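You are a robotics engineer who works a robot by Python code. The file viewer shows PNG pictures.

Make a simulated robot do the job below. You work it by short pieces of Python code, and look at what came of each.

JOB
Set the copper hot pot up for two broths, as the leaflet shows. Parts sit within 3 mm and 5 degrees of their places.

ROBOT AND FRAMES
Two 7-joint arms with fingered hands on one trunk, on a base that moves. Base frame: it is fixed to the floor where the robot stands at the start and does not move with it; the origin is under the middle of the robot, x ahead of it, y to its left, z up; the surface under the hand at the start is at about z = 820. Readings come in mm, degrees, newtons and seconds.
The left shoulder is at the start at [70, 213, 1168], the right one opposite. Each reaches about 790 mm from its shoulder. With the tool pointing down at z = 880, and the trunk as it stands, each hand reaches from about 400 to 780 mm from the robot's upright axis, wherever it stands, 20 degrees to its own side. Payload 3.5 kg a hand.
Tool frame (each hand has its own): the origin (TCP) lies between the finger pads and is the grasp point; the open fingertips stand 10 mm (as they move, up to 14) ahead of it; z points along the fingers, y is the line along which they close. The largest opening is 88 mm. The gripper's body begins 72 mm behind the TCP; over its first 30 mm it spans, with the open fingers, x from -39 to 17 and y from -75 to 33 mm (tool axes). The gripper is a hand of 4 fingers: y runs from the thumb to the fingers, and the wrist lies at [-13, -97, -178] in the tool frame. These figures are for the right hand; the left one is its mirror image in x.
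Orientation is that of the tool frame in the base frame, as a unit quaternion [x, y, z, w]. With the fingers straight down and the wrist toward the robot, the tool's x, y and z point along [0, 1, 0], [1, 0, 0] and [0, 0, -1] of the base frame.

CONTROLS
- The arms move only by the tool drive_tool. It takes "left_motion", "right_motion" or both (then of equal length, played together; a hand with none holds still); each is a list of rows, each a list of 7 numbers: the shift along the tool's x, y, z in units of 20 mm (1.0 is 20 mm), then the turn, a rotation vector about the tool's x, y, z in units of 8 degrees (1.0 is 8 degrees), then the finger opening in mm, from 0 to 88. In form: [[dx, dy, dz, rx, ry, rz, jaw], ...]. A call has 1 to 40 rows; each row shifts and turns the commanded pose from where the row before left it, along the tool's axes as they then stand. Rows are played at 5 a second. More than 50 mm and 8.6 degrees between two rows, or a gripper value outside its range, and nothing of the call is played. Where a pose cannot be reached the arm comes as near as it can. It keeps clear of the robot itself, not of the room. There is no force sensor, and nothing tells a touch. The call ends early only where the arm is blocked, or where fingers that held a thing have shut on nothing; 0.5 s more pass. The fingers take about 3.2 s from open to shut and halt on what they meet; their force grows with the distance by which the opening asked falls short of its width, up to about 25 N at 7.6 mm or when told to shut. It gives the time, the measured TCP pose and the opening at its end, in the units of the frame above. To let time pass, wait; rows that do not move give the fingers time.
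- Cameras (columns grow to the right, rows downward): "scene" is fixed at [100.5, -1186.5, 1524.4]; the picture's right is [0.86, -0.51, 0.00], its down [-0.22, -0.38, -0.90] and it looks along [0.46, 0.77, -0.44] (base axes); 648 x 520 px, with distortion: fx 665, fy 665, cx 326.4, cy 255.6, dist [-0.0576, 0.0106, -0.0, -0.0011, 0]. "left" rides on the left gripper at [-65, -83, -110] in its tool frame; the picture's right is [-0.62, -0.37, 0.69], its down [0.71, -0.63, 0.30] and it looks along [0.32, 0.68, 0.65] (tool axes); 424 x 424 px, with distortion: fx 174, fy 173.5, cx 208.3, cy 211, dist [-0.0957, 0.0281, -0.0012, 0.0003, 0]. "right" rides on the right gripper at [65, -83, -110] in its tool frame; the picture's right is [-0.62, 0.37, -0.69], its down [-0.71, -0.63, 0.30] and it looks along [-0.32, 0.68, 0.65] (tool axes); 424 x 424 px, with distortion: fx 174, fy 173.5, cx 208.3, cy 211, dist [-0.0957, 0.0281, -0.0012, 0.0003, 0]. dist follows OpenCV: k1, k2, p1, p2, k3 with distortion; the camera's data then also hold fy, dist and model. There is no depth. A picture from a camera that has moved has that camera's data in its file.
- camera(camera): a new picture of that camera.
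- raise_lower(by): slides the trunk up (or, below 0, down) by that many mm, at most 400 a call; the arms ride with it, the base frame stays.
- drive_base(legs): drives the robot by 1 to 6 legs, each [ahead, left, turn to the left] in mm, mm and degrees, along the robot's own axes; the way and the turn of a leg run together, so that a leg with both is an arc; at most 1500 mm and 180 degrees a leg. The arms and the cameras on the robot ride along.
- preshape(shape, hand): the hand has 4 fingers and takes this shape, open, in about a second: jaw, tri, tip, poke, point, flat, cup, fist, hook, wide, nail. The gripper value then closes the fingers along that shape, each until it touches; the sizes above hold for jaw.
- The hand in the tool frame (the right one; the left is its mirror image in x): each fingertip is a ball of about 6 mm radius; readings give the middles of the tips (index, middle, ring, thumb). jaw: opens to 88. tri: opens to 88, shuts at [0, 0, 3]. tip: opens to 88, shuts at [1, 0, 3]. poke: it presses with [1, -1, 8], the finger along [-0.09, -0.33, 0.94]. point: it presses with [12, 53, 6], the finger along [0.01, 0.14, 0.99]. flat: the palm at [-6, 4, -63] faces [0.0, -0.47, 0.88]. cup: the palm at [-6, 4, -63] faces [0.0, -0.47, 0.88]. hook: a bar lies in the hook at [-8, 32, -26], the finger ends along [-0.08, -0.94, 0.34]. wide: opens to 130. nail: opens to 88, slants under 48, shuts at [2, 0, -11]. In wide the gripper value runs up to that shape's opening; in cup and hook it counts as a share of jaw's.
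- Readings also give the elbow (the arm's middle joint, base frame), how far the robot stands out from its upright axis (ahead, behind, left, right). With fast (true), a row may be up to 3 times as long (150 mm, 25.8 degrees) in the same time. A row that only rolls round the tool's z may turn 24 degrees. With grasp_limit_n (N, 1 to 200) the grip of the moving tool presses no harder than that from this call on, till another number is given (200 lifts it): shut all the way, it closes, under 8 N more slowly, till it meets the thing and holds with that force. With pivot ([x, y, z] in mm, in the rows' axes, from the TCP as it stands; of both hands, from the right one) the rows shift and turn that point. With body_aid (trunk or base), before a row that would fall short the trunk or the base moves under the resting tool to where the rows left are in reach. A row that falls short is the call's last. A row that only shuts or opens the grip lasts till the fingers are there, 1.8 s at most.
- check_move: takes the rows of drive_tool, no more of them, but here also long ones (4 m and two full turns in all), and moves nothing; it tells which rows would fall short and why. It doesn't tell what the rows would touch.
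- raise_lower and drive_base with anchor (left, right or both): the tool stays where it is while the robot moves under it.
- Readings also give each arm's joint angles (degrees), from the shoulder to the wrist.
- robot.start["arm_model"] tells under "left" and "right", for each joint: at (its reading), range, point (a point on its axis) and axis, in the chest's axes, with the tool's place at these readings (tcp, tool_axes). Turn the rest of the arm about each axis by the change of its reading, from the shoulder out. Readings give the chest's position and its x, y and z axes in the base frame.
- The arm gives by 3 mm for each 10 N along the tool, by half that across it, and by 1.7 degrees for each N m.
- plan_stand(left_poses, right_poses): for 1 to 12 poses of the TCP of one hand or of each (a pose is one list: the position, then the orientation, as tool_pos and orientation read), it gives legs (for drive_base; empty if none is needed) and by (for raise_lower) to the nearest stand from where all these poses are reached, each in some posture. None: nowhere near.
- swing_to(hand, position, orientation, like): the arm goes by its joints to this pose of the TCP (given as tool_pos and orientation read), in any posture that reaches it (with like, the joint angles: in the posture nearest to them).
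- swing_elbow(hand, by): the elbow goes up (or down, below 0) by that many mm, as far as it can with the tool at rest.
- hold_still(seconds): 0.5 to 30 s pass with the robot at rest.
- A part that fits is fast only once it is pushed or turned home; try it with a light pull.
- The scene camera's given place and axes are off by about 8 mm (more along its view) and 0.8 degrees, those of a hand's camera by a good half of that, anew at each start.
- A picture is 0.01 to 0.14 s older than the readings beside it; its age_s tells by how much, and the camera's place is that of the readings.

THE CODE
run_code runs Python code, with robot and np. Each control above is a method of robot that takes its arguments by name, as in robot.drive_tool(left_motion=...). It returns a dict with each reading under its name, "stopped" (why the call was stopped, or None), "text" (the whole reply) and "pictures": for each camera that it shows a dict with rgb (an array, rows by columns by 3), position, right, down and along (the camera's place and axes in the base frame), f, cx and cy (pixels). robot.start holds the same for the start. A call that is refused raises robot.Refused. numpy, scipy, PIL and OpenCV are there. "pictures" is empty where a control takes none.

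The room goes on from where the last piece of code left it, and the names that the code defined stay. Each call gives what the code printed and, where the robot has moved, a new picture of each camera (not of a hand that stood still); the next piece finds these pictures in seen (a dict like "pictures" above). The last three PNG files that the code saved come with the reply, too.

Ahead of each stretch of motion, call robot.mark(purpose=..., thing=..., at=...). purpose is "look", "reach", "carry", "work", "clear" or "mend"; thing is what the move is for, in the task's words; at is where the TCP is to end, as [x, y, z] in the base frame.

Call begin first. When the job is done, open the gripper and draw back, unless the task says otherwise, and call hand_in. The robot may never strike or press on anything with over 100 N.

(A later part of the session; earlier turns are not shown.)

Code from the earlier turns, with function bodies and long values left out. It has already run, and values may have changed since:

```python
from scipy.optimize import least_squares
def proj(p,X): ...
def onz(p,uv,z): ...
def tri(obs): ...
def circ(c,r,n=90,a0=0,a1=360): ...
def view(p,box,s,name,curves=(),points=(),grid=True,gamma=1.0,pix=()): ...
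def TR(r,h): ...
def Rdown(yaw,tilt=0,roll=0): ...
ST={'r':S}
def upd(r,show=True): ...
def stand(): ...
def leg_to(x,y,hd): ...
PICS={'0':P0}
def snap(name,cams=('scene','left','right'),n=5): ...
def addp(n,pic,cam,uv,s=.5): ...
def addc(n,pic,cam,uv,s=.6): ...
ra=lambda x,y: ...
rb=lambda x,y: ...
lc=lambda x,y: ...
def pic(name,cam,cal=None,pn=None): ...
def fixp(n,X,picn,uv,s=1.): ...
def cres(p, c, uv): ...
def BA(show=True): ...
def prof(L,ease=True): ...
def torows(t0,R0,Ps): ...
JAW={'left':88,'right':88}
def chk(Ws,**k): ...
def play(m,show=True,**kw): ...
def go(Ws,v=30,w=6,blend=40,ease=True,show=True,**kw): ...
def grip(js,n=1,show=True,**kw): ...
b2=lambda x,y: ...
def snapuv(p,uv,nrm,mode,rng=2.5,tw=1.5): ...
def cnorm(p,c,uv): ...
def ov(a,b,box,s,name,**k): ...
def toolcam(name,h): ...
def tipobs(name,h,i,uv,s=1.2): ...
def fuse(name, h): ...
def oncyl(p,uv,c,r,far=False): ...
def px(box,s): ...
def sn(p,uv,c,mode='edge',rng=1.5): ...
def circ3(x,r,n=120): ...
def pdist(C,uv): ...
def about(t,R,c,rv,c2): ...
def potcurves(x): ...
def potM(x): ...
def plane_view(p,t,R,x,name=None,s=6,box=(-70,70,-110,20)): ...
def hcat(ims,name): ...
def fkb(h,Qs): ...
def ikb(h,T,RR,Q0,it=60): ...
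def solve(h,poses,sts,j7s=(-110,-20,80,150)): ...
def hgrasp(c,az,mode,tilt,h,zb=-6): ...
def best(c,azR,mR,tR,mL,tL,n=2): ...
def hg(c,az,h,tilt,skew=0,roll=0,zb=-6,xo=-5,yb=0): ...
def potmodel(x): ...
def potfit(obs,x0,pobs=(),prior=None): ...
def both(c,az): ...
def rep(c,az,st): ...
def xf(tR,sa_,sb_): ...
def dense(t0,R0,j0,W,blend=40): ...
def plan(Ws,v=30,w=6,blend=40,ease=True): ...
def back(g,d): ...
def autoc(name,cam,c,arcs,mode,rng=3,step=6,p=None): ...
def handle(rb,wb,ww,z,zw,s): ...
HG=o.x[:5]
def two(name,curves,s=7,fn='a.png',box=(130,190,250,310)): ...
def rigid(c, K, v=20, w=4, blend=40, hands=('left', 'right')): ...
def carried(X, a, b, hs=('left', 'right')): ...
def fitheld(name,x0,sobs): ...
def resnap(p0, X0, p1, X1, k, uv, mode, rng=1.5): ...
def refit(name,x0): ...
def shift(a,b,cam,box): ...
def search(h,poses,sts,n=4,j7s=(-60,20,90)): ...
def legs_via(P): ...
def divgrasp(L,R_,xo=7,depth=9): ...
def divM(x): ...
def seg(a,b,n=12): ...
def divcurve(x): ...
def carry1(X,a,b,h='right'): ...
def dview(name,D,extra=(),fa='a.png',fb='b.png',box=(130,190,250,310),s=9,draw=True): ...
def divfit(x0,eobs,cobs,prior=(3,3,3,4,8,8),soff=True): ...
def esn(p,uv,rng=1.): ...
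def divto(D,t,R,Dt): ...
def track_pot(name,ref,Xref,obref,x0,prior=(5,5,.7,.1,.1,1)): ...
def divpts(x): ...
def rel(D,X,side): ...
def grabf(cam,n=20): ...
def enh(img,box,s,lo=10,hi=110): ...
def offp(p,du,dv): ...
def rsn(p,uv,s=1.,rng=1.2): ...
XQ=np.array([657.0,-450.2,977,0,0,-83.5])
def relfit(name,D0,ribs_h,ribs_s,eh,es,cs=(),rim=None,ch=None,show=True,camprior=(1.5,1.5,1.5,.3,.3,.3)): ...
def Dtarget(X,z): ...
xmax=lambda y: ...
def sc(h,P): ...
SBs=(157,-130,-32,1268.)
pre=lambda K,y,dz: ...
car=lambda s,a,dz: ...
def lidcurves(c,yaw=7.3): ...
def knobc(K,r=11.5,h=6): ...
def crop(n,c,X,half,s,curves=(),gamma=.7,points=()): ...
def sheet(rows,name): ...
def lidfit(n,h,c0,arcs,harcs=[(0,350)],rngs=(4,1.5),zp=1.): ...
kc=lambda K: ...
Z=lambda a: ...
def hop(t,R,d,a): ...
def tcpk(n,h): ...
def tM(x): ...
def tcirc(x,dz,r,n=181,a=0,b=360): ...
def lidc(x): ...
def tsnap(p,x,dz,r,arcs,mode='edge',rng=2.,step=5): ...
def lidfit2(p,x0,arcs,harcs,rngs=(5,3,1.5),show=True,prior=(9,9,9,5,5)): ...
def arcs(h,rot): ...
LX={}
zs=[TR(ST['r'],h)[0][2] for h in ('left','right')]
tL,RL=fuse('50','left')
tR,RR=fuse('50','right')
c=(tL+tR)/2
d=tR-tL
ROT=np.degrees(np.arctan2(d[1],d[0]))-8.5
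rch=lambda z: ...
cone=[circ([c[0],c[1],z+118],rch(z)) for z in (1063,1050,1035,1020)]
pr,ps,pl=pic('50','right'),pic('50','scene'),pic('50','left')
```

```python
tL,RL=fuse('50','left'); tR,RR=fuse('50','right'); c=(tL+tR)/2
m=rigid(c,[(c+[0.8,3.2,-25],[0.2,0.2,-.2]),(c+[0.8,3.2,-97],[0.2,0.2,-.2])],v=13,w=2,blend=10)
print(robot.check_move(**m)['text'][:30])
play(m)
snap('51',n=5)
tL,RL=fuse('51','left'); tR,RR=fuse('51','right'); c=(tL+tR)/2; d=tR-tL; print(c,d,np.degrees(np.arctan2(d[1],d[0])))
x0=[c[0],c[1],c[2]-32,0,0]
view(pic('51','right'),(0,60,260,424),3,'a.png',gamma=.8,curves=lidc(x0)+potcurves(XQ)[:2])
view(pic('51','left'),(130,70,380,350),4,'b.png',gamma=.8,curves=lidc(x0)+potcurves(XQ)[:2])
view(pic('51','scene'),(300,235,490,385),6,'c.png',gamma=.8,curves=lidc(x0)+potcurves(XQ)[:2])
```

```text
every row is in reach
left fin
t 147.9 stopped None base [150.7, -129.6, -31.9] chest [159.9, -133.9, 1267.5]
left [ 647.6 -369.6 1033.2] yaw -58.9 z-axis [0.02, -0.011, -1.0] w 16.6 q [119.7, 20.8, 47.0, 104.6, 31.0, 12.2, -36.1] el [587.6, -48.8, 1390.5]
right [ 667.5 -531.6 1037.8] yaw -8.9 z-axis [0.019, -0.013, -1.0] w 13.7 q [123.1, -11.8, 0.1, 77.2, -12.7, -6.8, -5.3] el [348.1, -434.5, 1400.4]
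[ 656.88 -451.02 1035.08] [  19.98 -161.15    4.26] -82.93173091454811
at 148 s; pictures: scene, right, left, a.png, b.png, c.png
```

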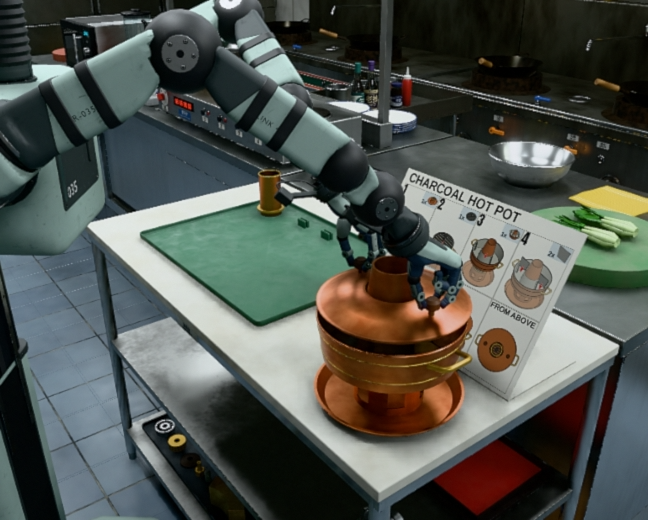

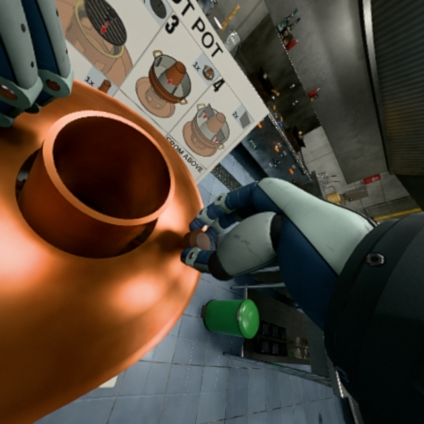

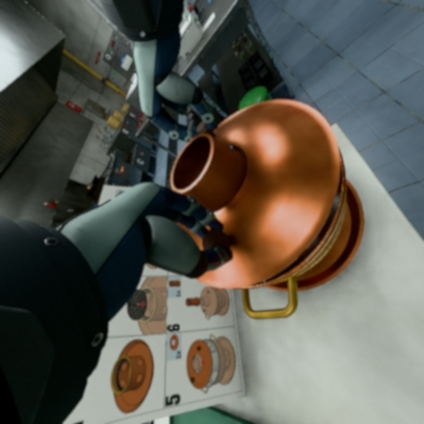

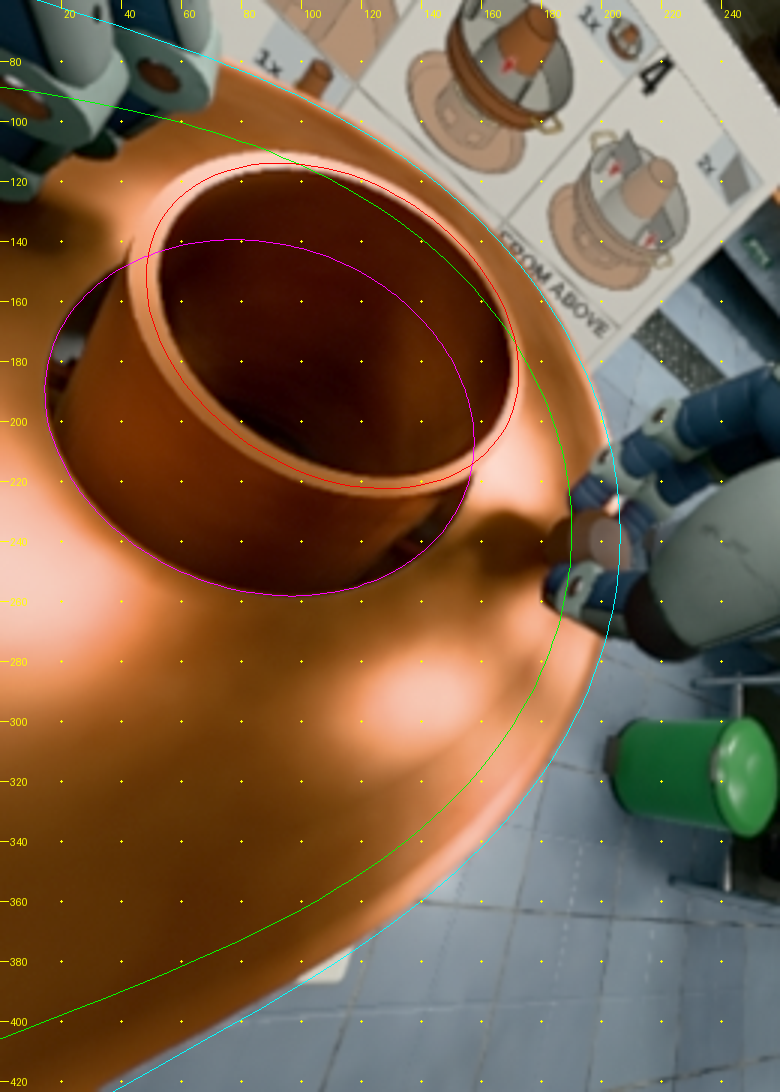

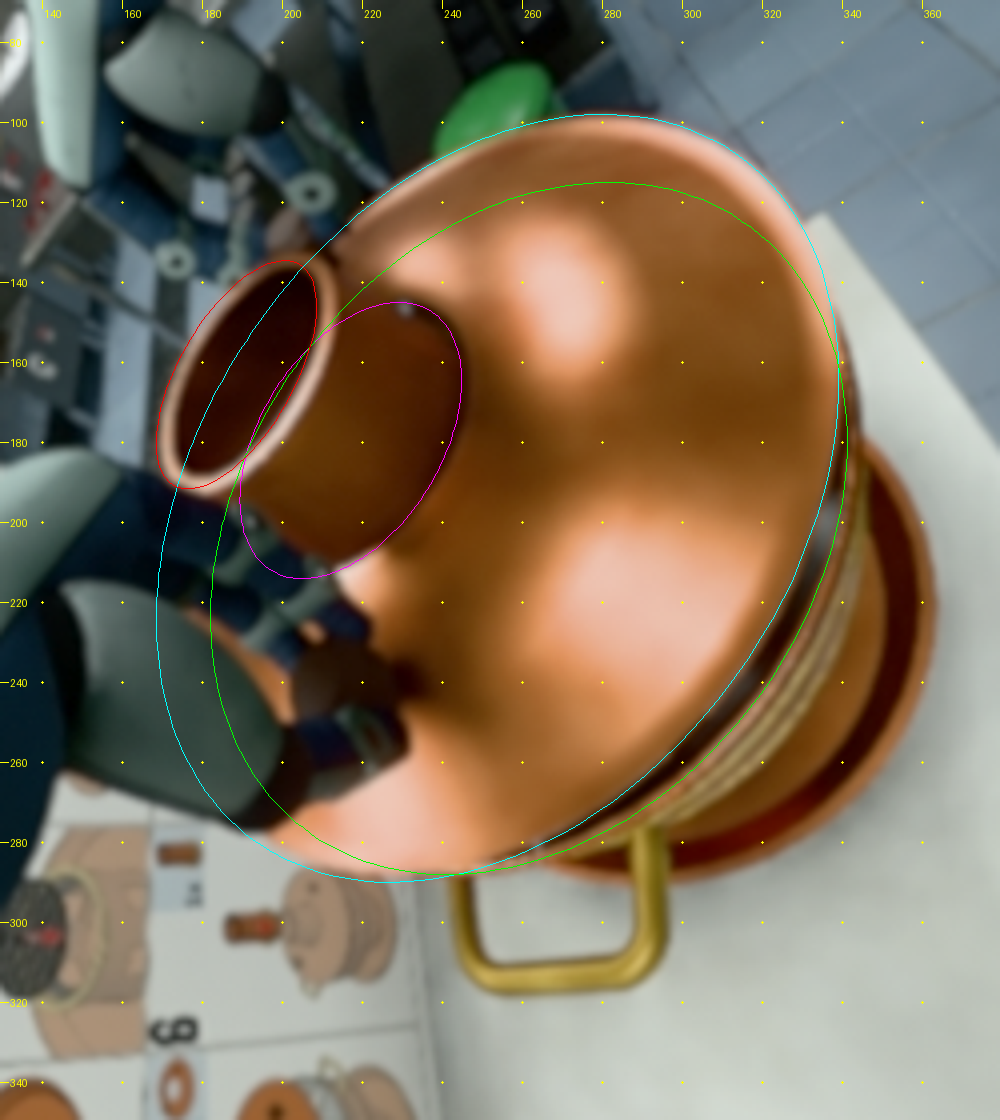

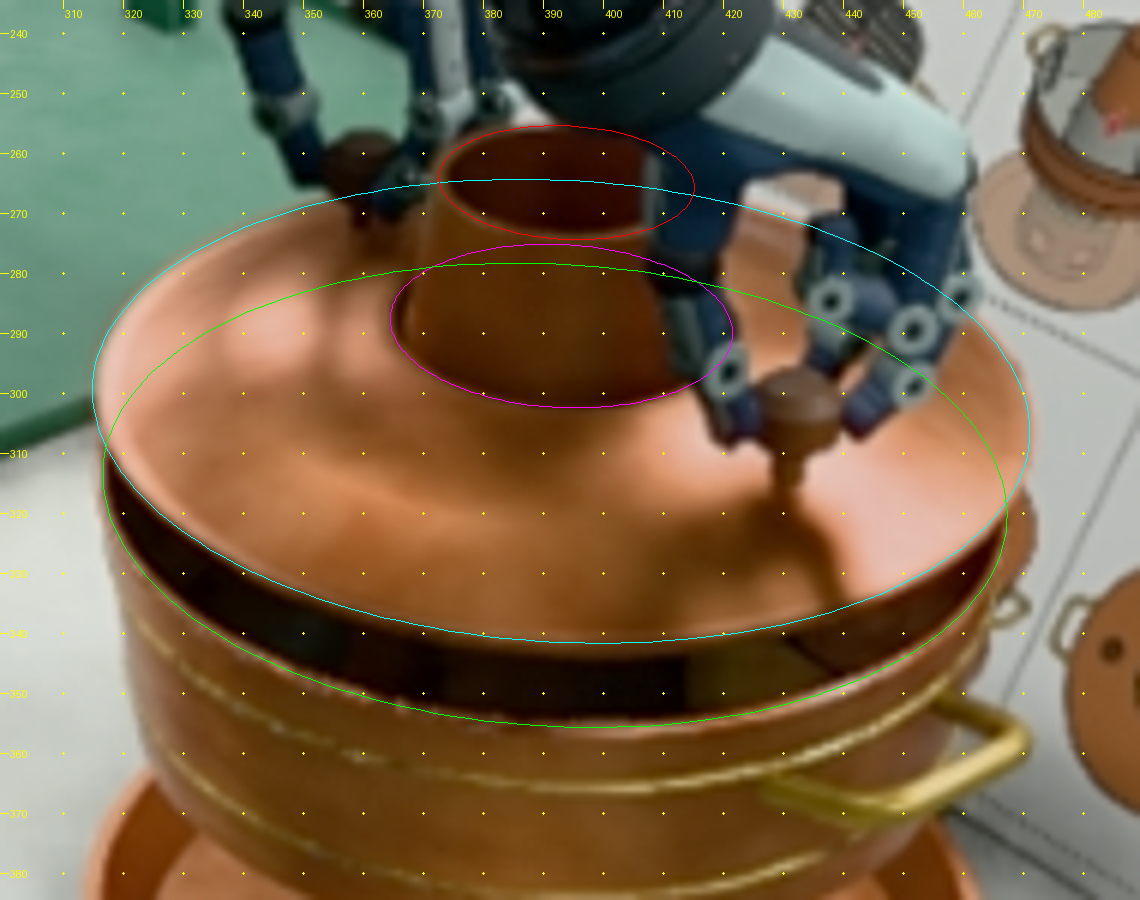

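```python
def cfit(p,x0,dz,r,arcs,mode,rngs=(3,1.5),zp=2.,step=8):
    x=np.array(x0,float)
    for rg in rngs:
        a=tsnap(p,np.r_[x,0,0],dz,r,arcs,mode,rg,step)
        o=least_squares(lambda x:np.r_[pdist(proj(p,tcirc(np.r_[x,0,0],dz,r)),a),(x[2]-x0[2])/zp],x,loss='soft_l1',f_scale=.4); x=o.x
    return x,round(float(np.sqrt(np.mean(o.fun**2))),2),a
pr,pl,ps=pic('51','right'),pic('51','left'),pic('51','scene')
ci=cfit(pr,[657,-450.2,1062.7],0,30.6,[(0,355)],'edge',(2.5,1.5)); print('R chim inner',ci[:2])
co=cfit(pr,ci[0],0,34.2,[(110,260)],'edge',(2,1.5),.3); print('R chim outer',co[:2])
# lid in the right hand: same place in the picture as in 50
t50,R50=toolcam('50','right'); t51,R51=toolcam('51','right')
hh=cfit(pic('50','right'),LX['50','right'][:3],19,44.1,[(0,355)],'edge',(2,1.5)); print('R hole 50',hh[:2],'carried',t51+R51@R50.T@(hh[0]-t50))
h1=cfit(pr,t51+R51@R50.T@(hh[0]-t50),19,44.1,[(70,290)],'edge',(2,1.5),.5); print('R hole 51',h1[:2])
cl=cfit(pl,[657,-450.2,1060],0,32.4,[(0,355)],1.,(3,1.5)); print('L chim',cl[:2])
xl,pp=lidfit2(pl,[c[0],c[1],c[2]-34,0,0],[(85,255)],[(130,240)],rngs=(2,1.5),prior=(9,9,3,1,1))
xs,pp2=lidfit2(ps,[c[0],c[1],c[2]-33,0,0],[(110,355)],[(150,280)],rngs=(2,1.5),prior=(3,3,3,1,1))
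# handle direction by the left camera
hp=[onz(pl,uv,XQ[2]+handle(*HG,1)[len(handle(*HG,1))//2,2]-2.5)[0] for uv in ((244.6,296),(292.5,288))]; mid=np.mean(hp,0); print(hp,'handle dir',np.degrees(np.arctan2(*(mid-cl[0])[[1,0]])))
kl=onz(pl,(209,239.7),toolcam('51','left')[0][2]+7)[0]; print('left knob dir',np.degrees(np.arctan2(*(kl-xl[:3])[[1,0]])),kl)
view(pr,(0,90,200,280),5,'a.png',gamma=.8,pix=np.r_[ci[2],co[2],h1[2]])
view(pl,(150,80,370,330),4,'b.png',gamma=.6,pix=np.r_[cl[2],pp],points=[kl]+hp)
```

```text
R chim inner (array([ 656.72, -449.85, 1063.24]), 0.1)
R chim outer (array([ 657.2 , -449.98, 1063.14]), 0.3)
R hole 50 (array([ 655.53, -454.21, 1102.64]), 0.5) carried [ 656.91 -451.49 1005.35]
R hole 51 (array([ 656.84, -451.19, 1005.48]), 0.52)
L chim (array([ 655.69, -451.69, 1060.14]), 0.17)
left [ 656.29 -452.6  1001.79   -0.36   -1.16] rms 0.64
scene [ 657.91 -451.19 1002.73    0.17   -0.2 ] rms 0.39
[array([ 667.66, -323.44,  959.08]), array([ 610.82, -330.61,  959.08])] handle dir 97.51533357332201
left knob dir 96.77243645603137 [ 646.6  -371.01 1039.7 ]
at 148 s; pictures: a.png, b.png
```

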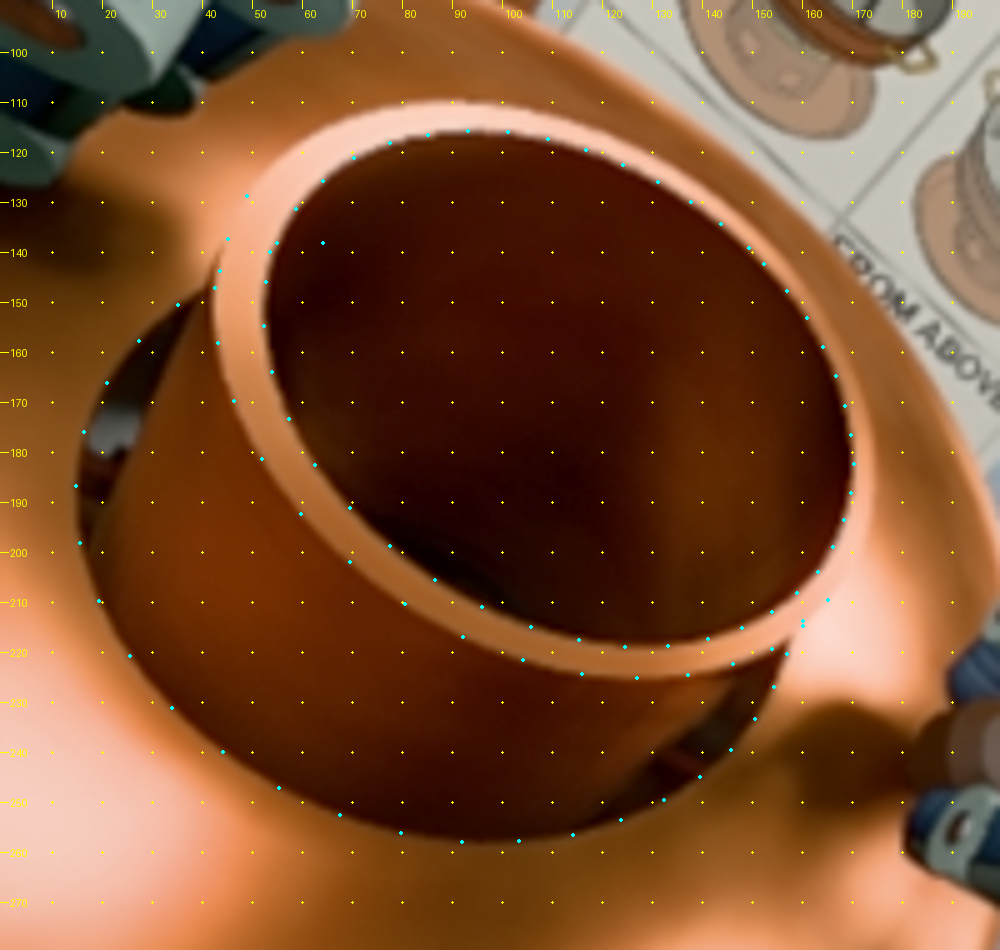

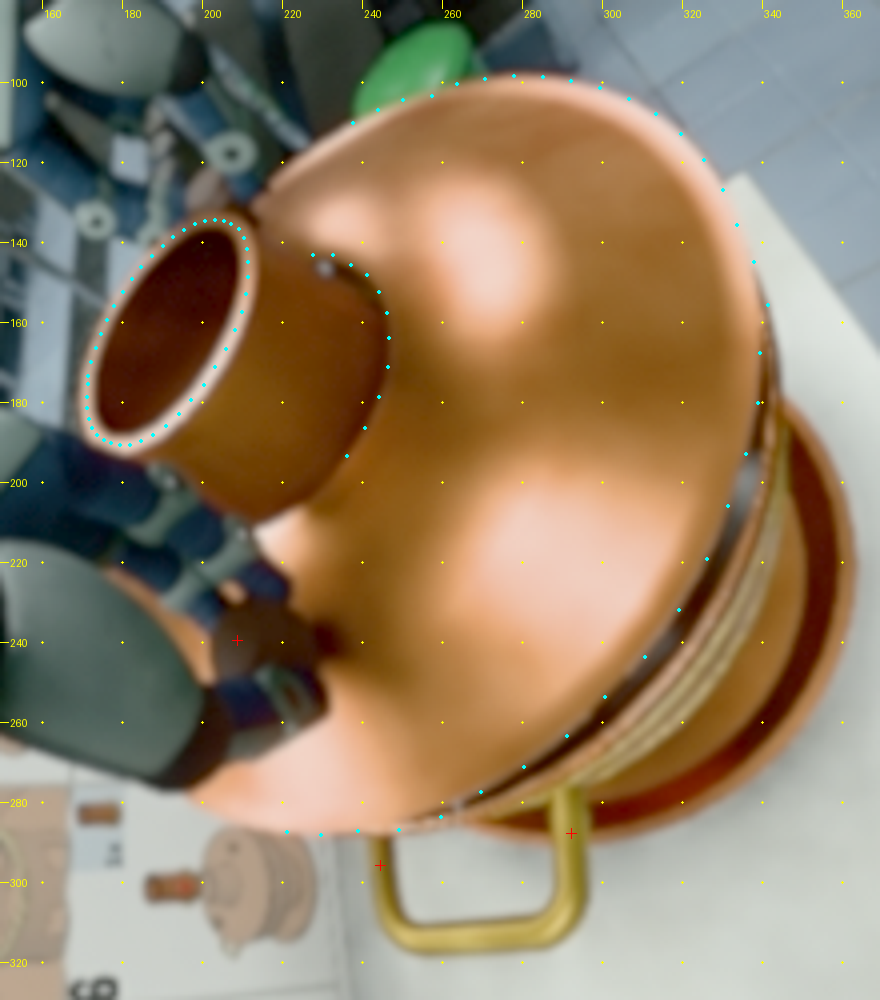

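```python
tL,RL=fuse('51','left'); tR,RR=fuse('51','right'); c=(tL+tR)/2
play(rigid(c,[(c+[-.5,1.05,-8],[0,0,0]),(c+[-.5,1.05,-24.5],[0,0,0])],v=5.5,w=2,blend=3))
snap('52',n=5)
for h,t in (('left',tL),('right',tR)): print(fuse('52',h)[0]-t,ST['r'][h+'_fingertips'])
x0=[XQ[0],XQ[1],980.5,0,0]
view(pic('52','right'),(0,40,260,424),2.6,'a.png',gamma=.8)
view(pic('52','left'),(130,70,380,350),4,'b.png',gamma=.7)
view(pic('52','scene'),(300,245,490,395),6.5,'c.png',gamma=.8)
print(shift('41','52','scene',(450,350,475,378)))
xs,pp2=lidfit2(pic('52','scene'),x0,[(110,355)],[(150,280)],rngs=(2,1.5),prior=(3,3,3,1,1))
```

```text
t 149.6 stopped None base [150.7, -129.6, -31.9] chest [160.1, -132.7, 1267.6]
left [ 647.9 -369.5 1009.1] yaw -58.9 z-axis [0.02, -0.011, -1.0] w 16.7 q [116.6, 20.2, 45.6, 103.8, 28.7, 14.8, -37.3] el [593.7, -55.1, 1376.3]
right [ 665.6 -530.9 1013. ] yaw -9.0 z-axis [0.019, -0.013, -1.0] w 13.6 q [120.0, -12.0, -0.1, 76.6, -12.1, -4.4, -5.7] el [358.1, -436.6, 1390.0]
[ -0.01   1.42 -23.77] [[-7.2, 13.0, 3.2], [8.6, 15.1, 3.7], [20.2, -4.5, -55.2], [0.1, -14.4, 1.9]]
[ -1.04   1.58 -24.24] [[8.2, 10.4, 3.4], [-7.9, 13.6, 4.3], [-20.9, -4.2, -54.9], [0.7, -15.6, 2.2]]
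(array([ 0.23, -0.05]), 0.996)
scene [ 656.88 -450.91  979.76    0.04   -0.11] rms 0.63
at 150 s; pictures: scene, right, left, a.png, b.png, c.png
```

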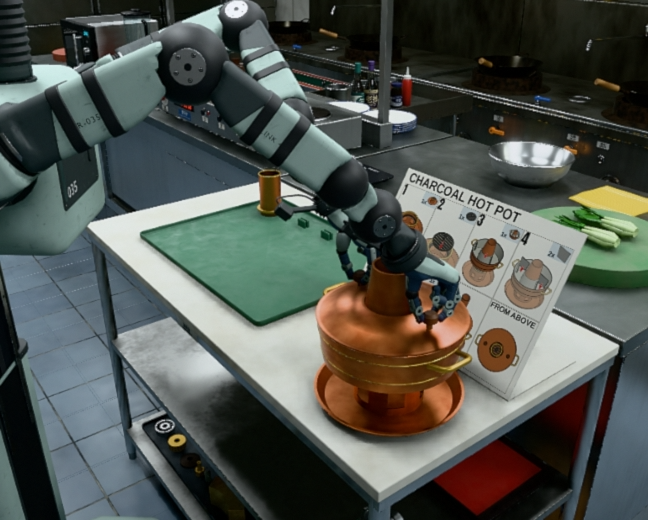

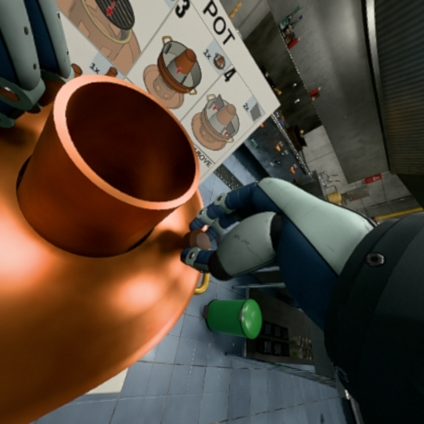

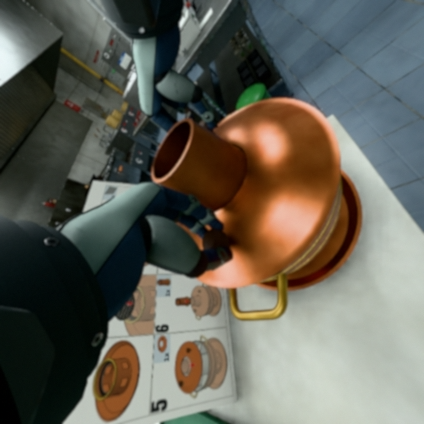

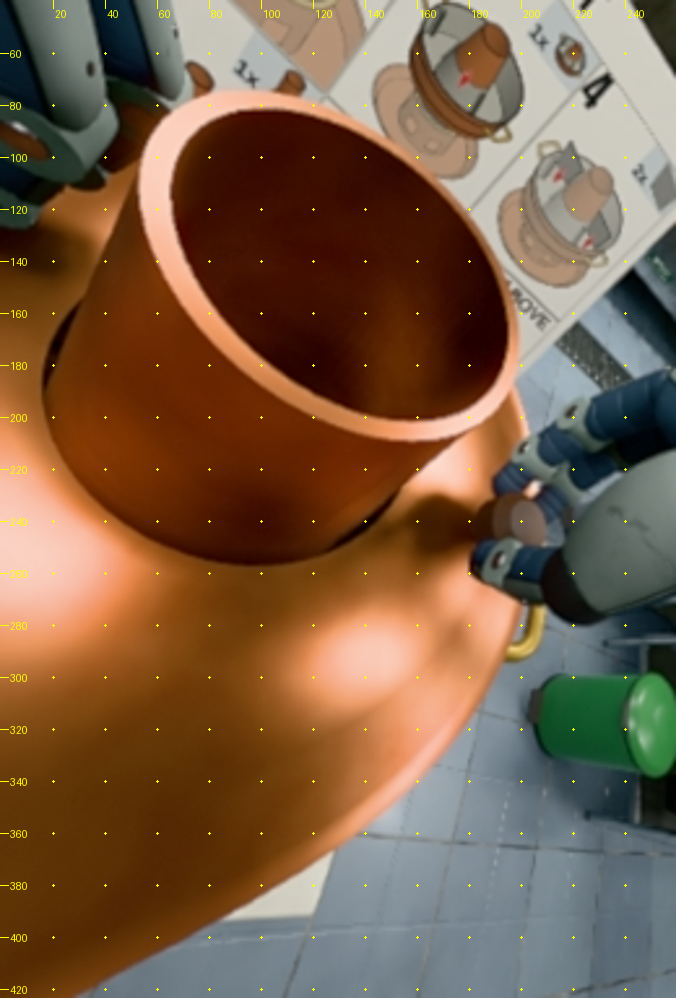

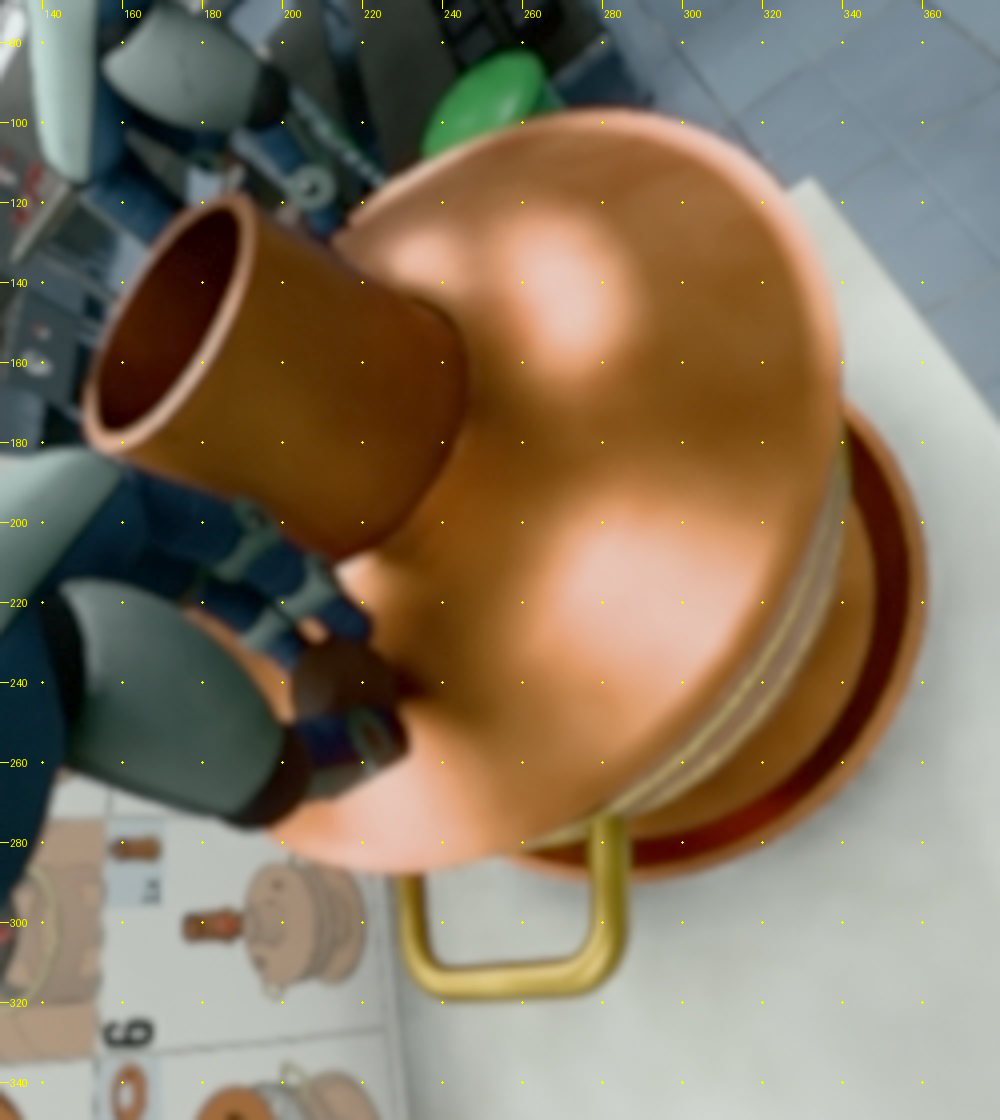

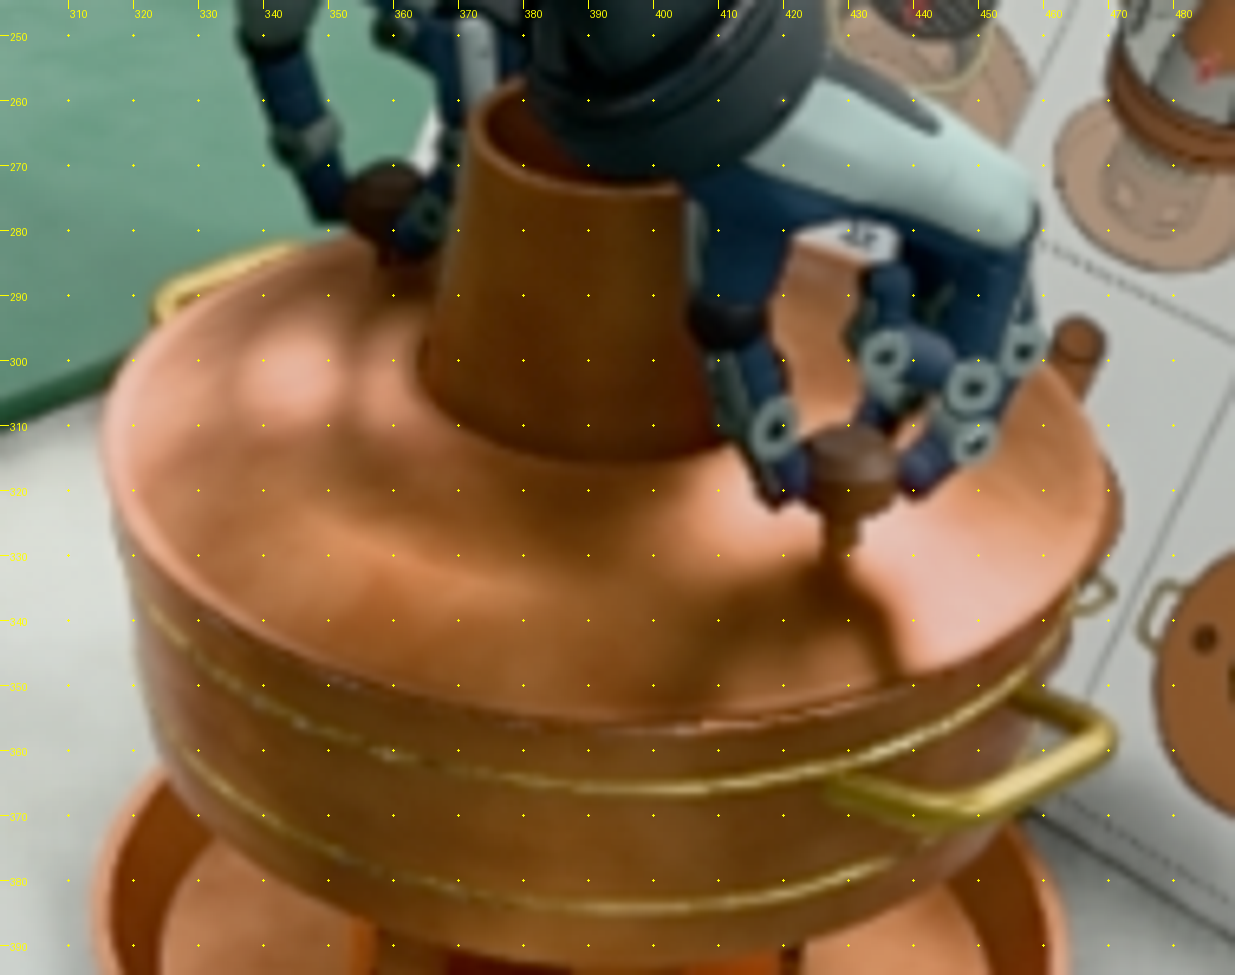

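```python
EC=np.array([848.,367.5])
PROF=[(939,29.2),(843,35),(824,28)]
ec=lambda c=EC,dz=0:[circ([c[0],c[1],z+dz],r) for z,r in PROF]
X=np.r_[EC,882]
V=[('50','scene',X,30,9),('42','left',X,34,8),('48','left',X,40,7)]
sheet([[crop(*a) for a in V],[crop(*a,curves=ec()) for a in V]],'a.png')
L=[]
for n in PICS:
    for cam in PICS[n]:
        if cam=='scene': continue
        p=pic(n,cam); d=X-p['position']
        if d@p['along']/np.linalg.norm(d)<.55: continue
        uv=proj(p,X)[0]
        if 10<uv[0]<414 and 10<uv[1]<414: L.append((round(np.linalg.norm(d)),n,cam,uv.round().tolist(),round(np.degrees(np.arcsin(-d[2]/np.linalg.norm(d))))))
L=sorted(L); print(L[:14])
V=[(l[1],l[2],X,60,4.5) for l in L[:4]]
sheet([[crop(*a) for a in V],[crop(*a,curves=ec()) for a in V]],'b.png')
```

```text
[(136, '34', 'right', [55.0, 123.0], 47), (157, '33', 'right', [52.0, 134.0], 53), (264, '44', 'right', [284.0, 236.0], 21), (264, '45', 'right', [284.0, 236.0], 21), (291, '43', 'right', [248.0, 244.0], 32), (296, '46', 'right', [279.0, 203.0], 19), (296, '47', 'right', [279.0, 203.0], 19), (311, '48', 'right', [258.0, 210.0], 25), (358, '49', 'right', [165.0, 185.0], 47), (389, '44', 'left', [173.0, 98.0], 14), (389, '45', 'left', [173.0, 98.0], 14), (409, '43', 'left', [197.0, 117.0], 23), (417, '46', 'left', [149.0, 126.0], 13), (417, '47', 'left', [149.0, 126.0], 13)]
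at 150 s; pictures: a.png
```

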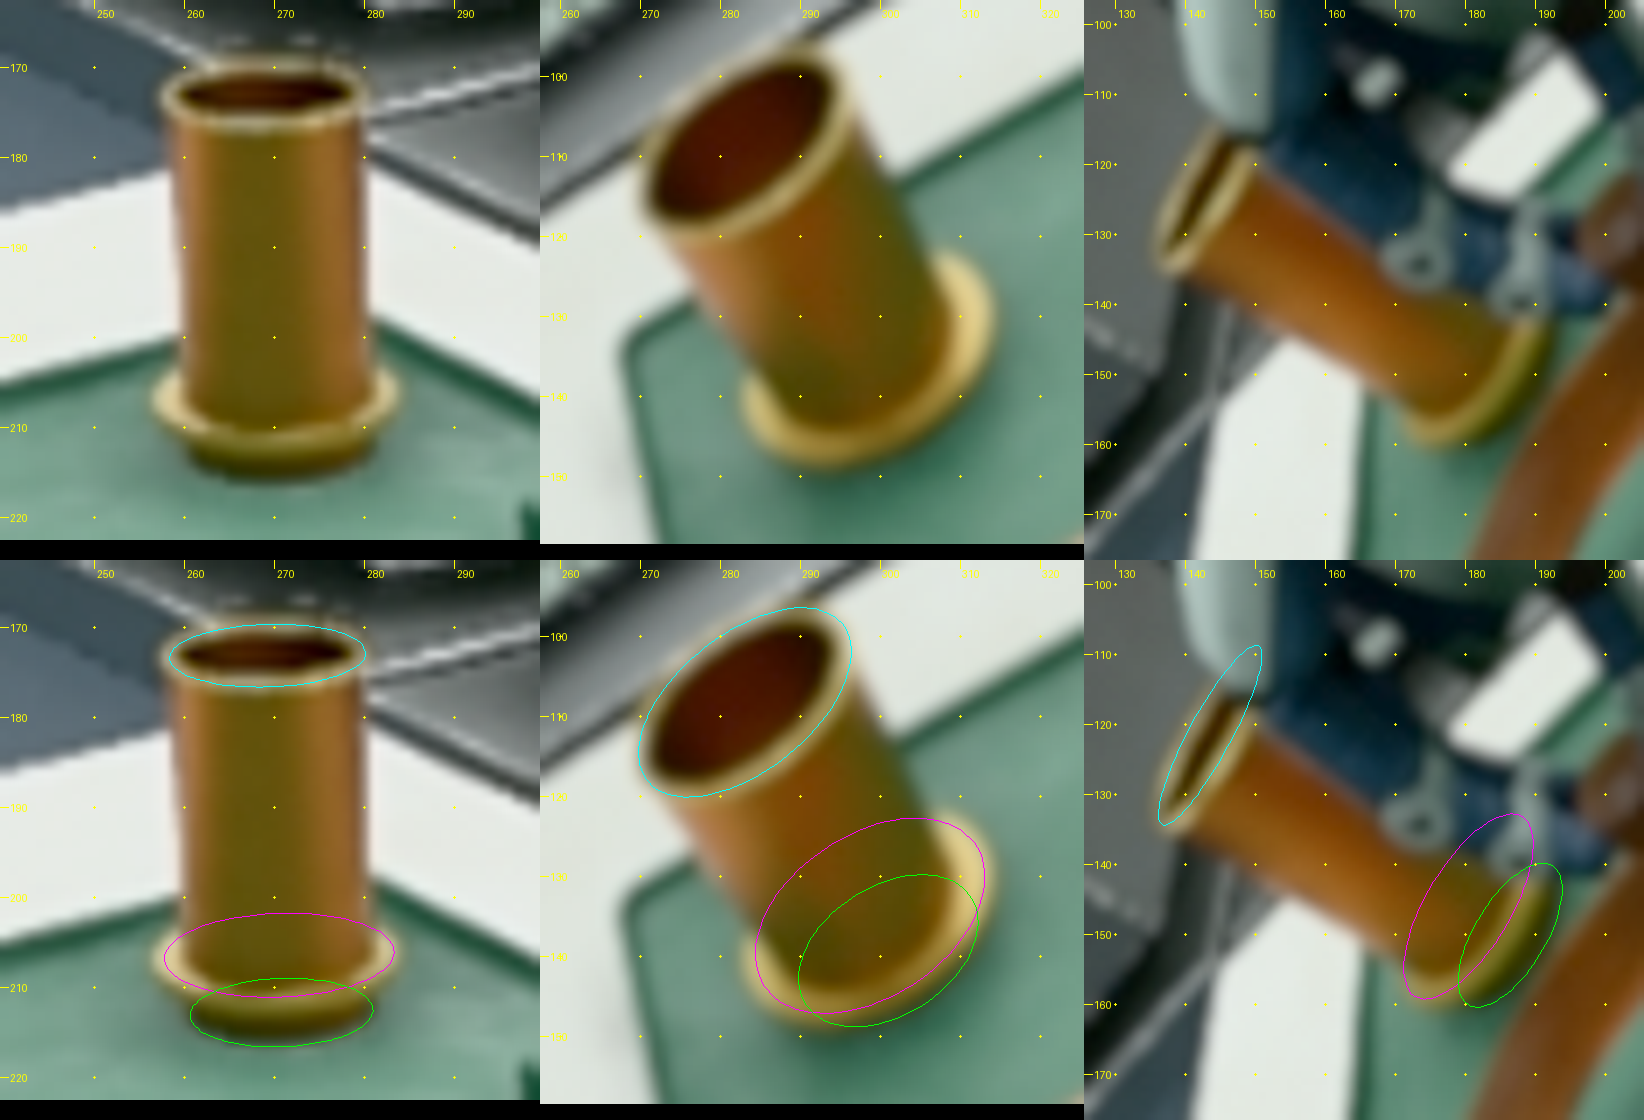

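```python
PROF=[(939,29.2),(843,37.5),(824,29)]
ims=[view(pic(n,'right'),(0,30,150,200),4,None,gamma=.7,curves=cv) for cv in ((),ec()) for n in ('33','34')]
sheet([ims[:2],ims[2:]],'a.png')
```

```text
at 150 s; pictures: a.png
```

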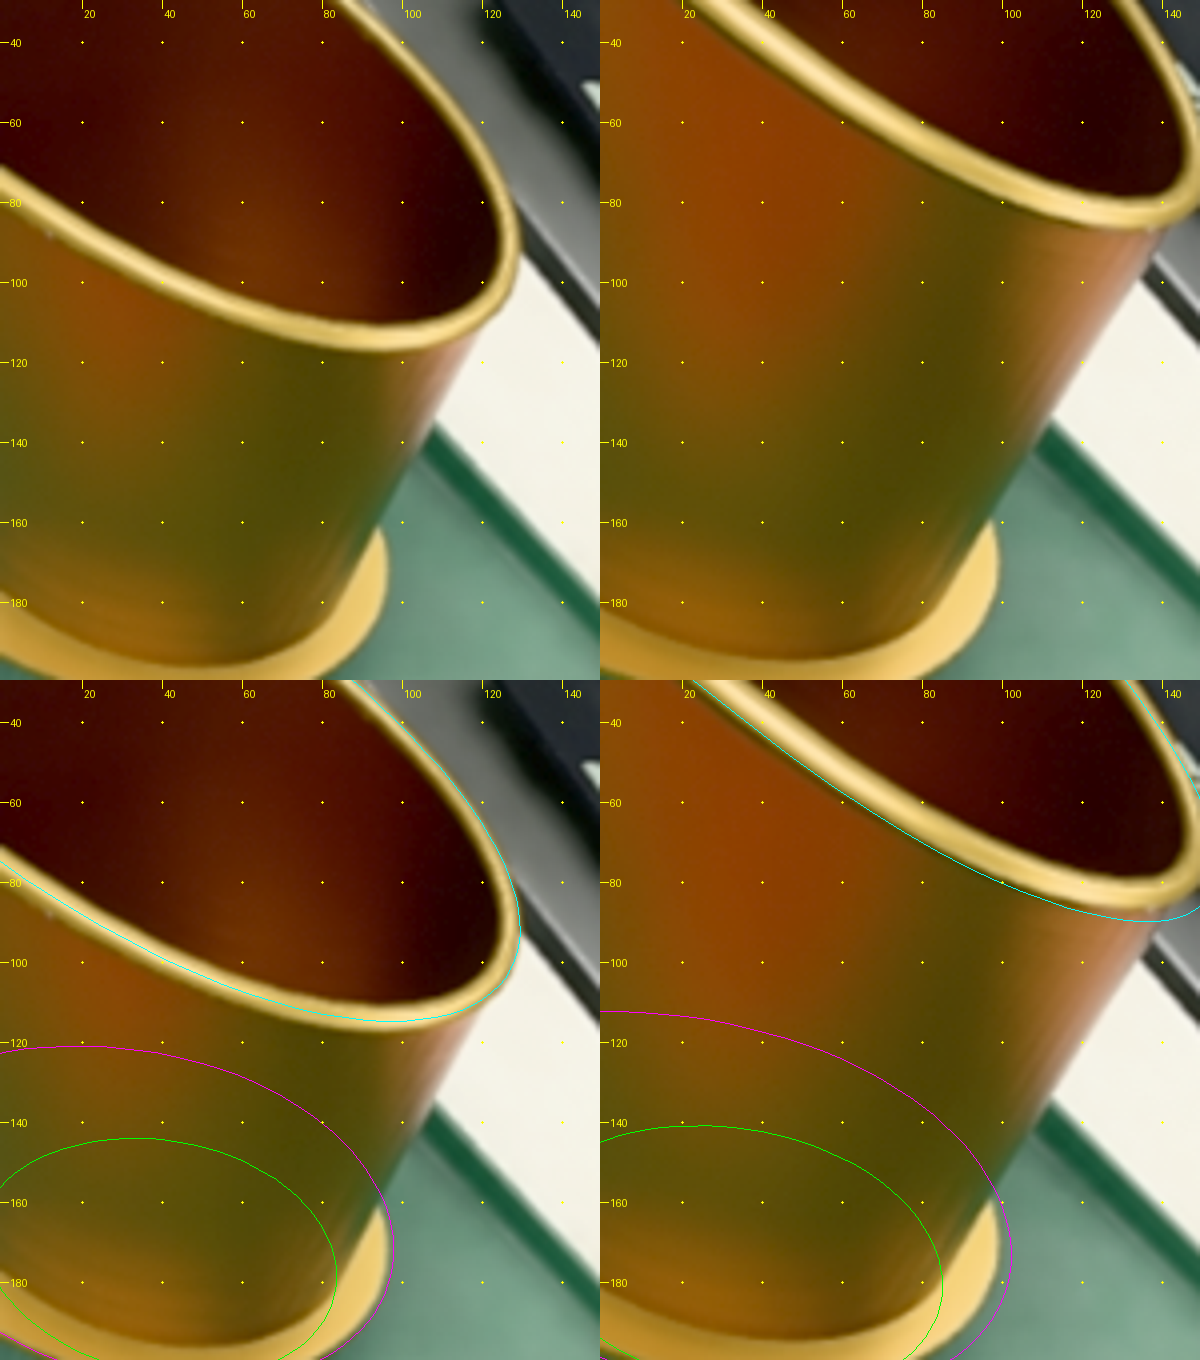

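```python
tL,RL=fuse('52','left'); tR,RR=fuse('52','right')
yE=18
WL=[(tL+[-1,4,48],RL,31),(np.array([690,-130,1070.]),Rdown(-25),60),(np.r_[EC+[-15,-40],1020],Rdown(yE),78),(np.r_[EC,972],Rdown(yE),78)]
WR=[(tR+[0,0,55],RR,34),(np.array([520,-570,1095.]),Rdown(15),44)]
J0=dict(JAW); JAW.update(left=30,right=32)
chk({'left':WL,'right':WR},v=40,w=7,blend=25)
JAW.update(J0)
for yP in (-60,-75):
    W2=WL+[(np.r_[EC,927],Rdown(yE),78),(np.r_[EC+[-5,-5],1000],Rdown(yE),78),(np.array([740,0,1190.]),Rdown(-25),78),(np.array([657,-450,1200.]),Rdown(yP),78),(np.array([657,-450,1145.]),Rdown(yP),78)]
    print(robot.check_move(left_motion=torows(tL,RL,W2))['text'][:300])
```

```text
23 rows; every row is in reach
left fingertips at the last pose, as now bent (base frame): [[866.0, 364.0, 970.0], [863.0, 380.0, 970.0], [841.0, 385.0, 1028.0], [838.0, 363.0, 971.0]]
right fingertips at the last pose, as now bent (base frame): [[528.0, -560.0, 1092.0], [535.0, -575.0, 1091.0], [521.0, -592.0, 1150.0], [504.0, -575.0, 1093.0]]
every row is in reach
left fingertips at the last pose, as now bent (base frame): [[657.0, -465.0, 1142.0], [672.0, -459.0, 1142.0], [673.0, -437.0, 1200.0], [650.0, -438.0, 1143.0]]
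every row is in reach
left fingertips at the last pose, as now bent (base frame): [[653.0, -465.0, 1142.0], [669.0, -463.0, 1142.0], [676.0, -441.0, 1200.0], [654.0, -437.0, 1143.0]]
at 150 s; pictures: scene
```

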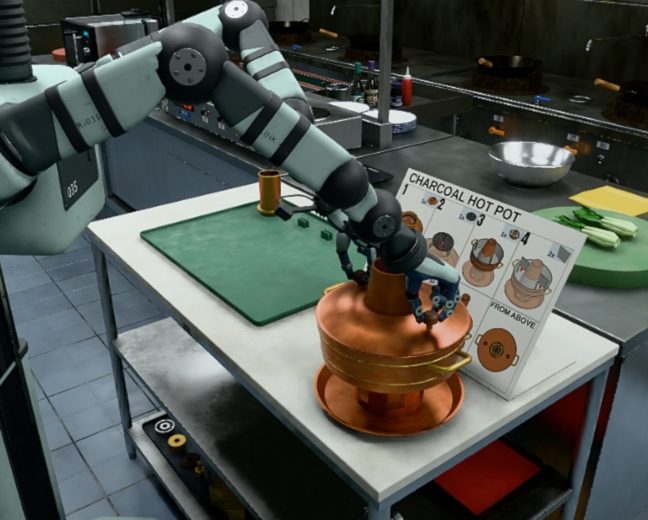

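```python
robot.mark(purpose='clear',thing='lid',at=[float(v) for v in tL+[-1,4,50]])
grip({'left':30,'right':32},1,show=False)
print([ST['r'][h+'_fingertips'] for h in ('left','right')],ST['r']['left_gripper_width'],ST['r']['right_gripper_width'])
assert ST['r']['left_gripper_width']>26 and ST['r']['right_gripper_width']>26
tL,RL=TR(ST['r'],'left'); tR,RR=TR(ST['r'],'right')
go({'left':[(tL+[0,0,25],RL,31),(tL+[-1,5,55],RL,33)],'right':[(tR+[0,0,25],RR,33),(tR+[-4,-3,55],RR,36)]},v=18,w=5,blend=10)
snap('53',n=4)
xs,pp2=lidfit2(pic('53','scene'),x0,[(110,355)],[(150,330)],rngs=(2,1.5),prior=(3,3,3,1,1))
print(shift('41','53','scene',(450,350,475,378)),shift('52','53','scene',(312,300,340,345)),'ext',shift('50','53','scene',(252,195,288,220)))
view(pic('53','right'),(0,80,240,424),2.8,'a.png',gamma=.8)
view(pic('53','scene'),(300,245,490,395),6.5,'c.png',gamma=.8)
```

```text
[[[-7.7, 21.0, 2.6], [8.3, 21.3, 2.5], [21.2, -6.3, -48.4], [0.7, -22.1, 2.2]], [[8.1, 21.9, 3.0], [-7.7, 22.6, 3.6], [-21.1, -5.8, -47.1], [-0.1, -23.2, 1.8]]] 32.0 33.0
t 152.5 stopped None base [150.7, -129.6, -31.9] chest [158.2, -132.2, 1267.1]
left [ 644.5 -363.7 1064.7] yaw -58.9 z-axis [0.02, -0.011, -1.0] w 33.7 q [124.0, 22.4, 48.6, 106.7, 33.8, 9.3, -34.9] el [581.5, -38.7, 1406.6]
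right [ 661.3 -534.7 1067.7] yaw -9.1 z-axis [0.016, -0.015, -1.0] w 35.5 q [127.7, -11.1, 0.3, 79.2, -13.3, -9.3, -5.1] el [341.0, -429.8, 1422.6]
scene [ 656.39 -451.36  979.52   -0.14    0.24] rms 0.49
(array([ 0.14, -0.02]), 0.998) (array([-0.05,  0.09]), 0.999) ext (array([-0.01,  0.03]), 1.0)
at 152 s; pictures: scene, right, left, a.png, c.png
```

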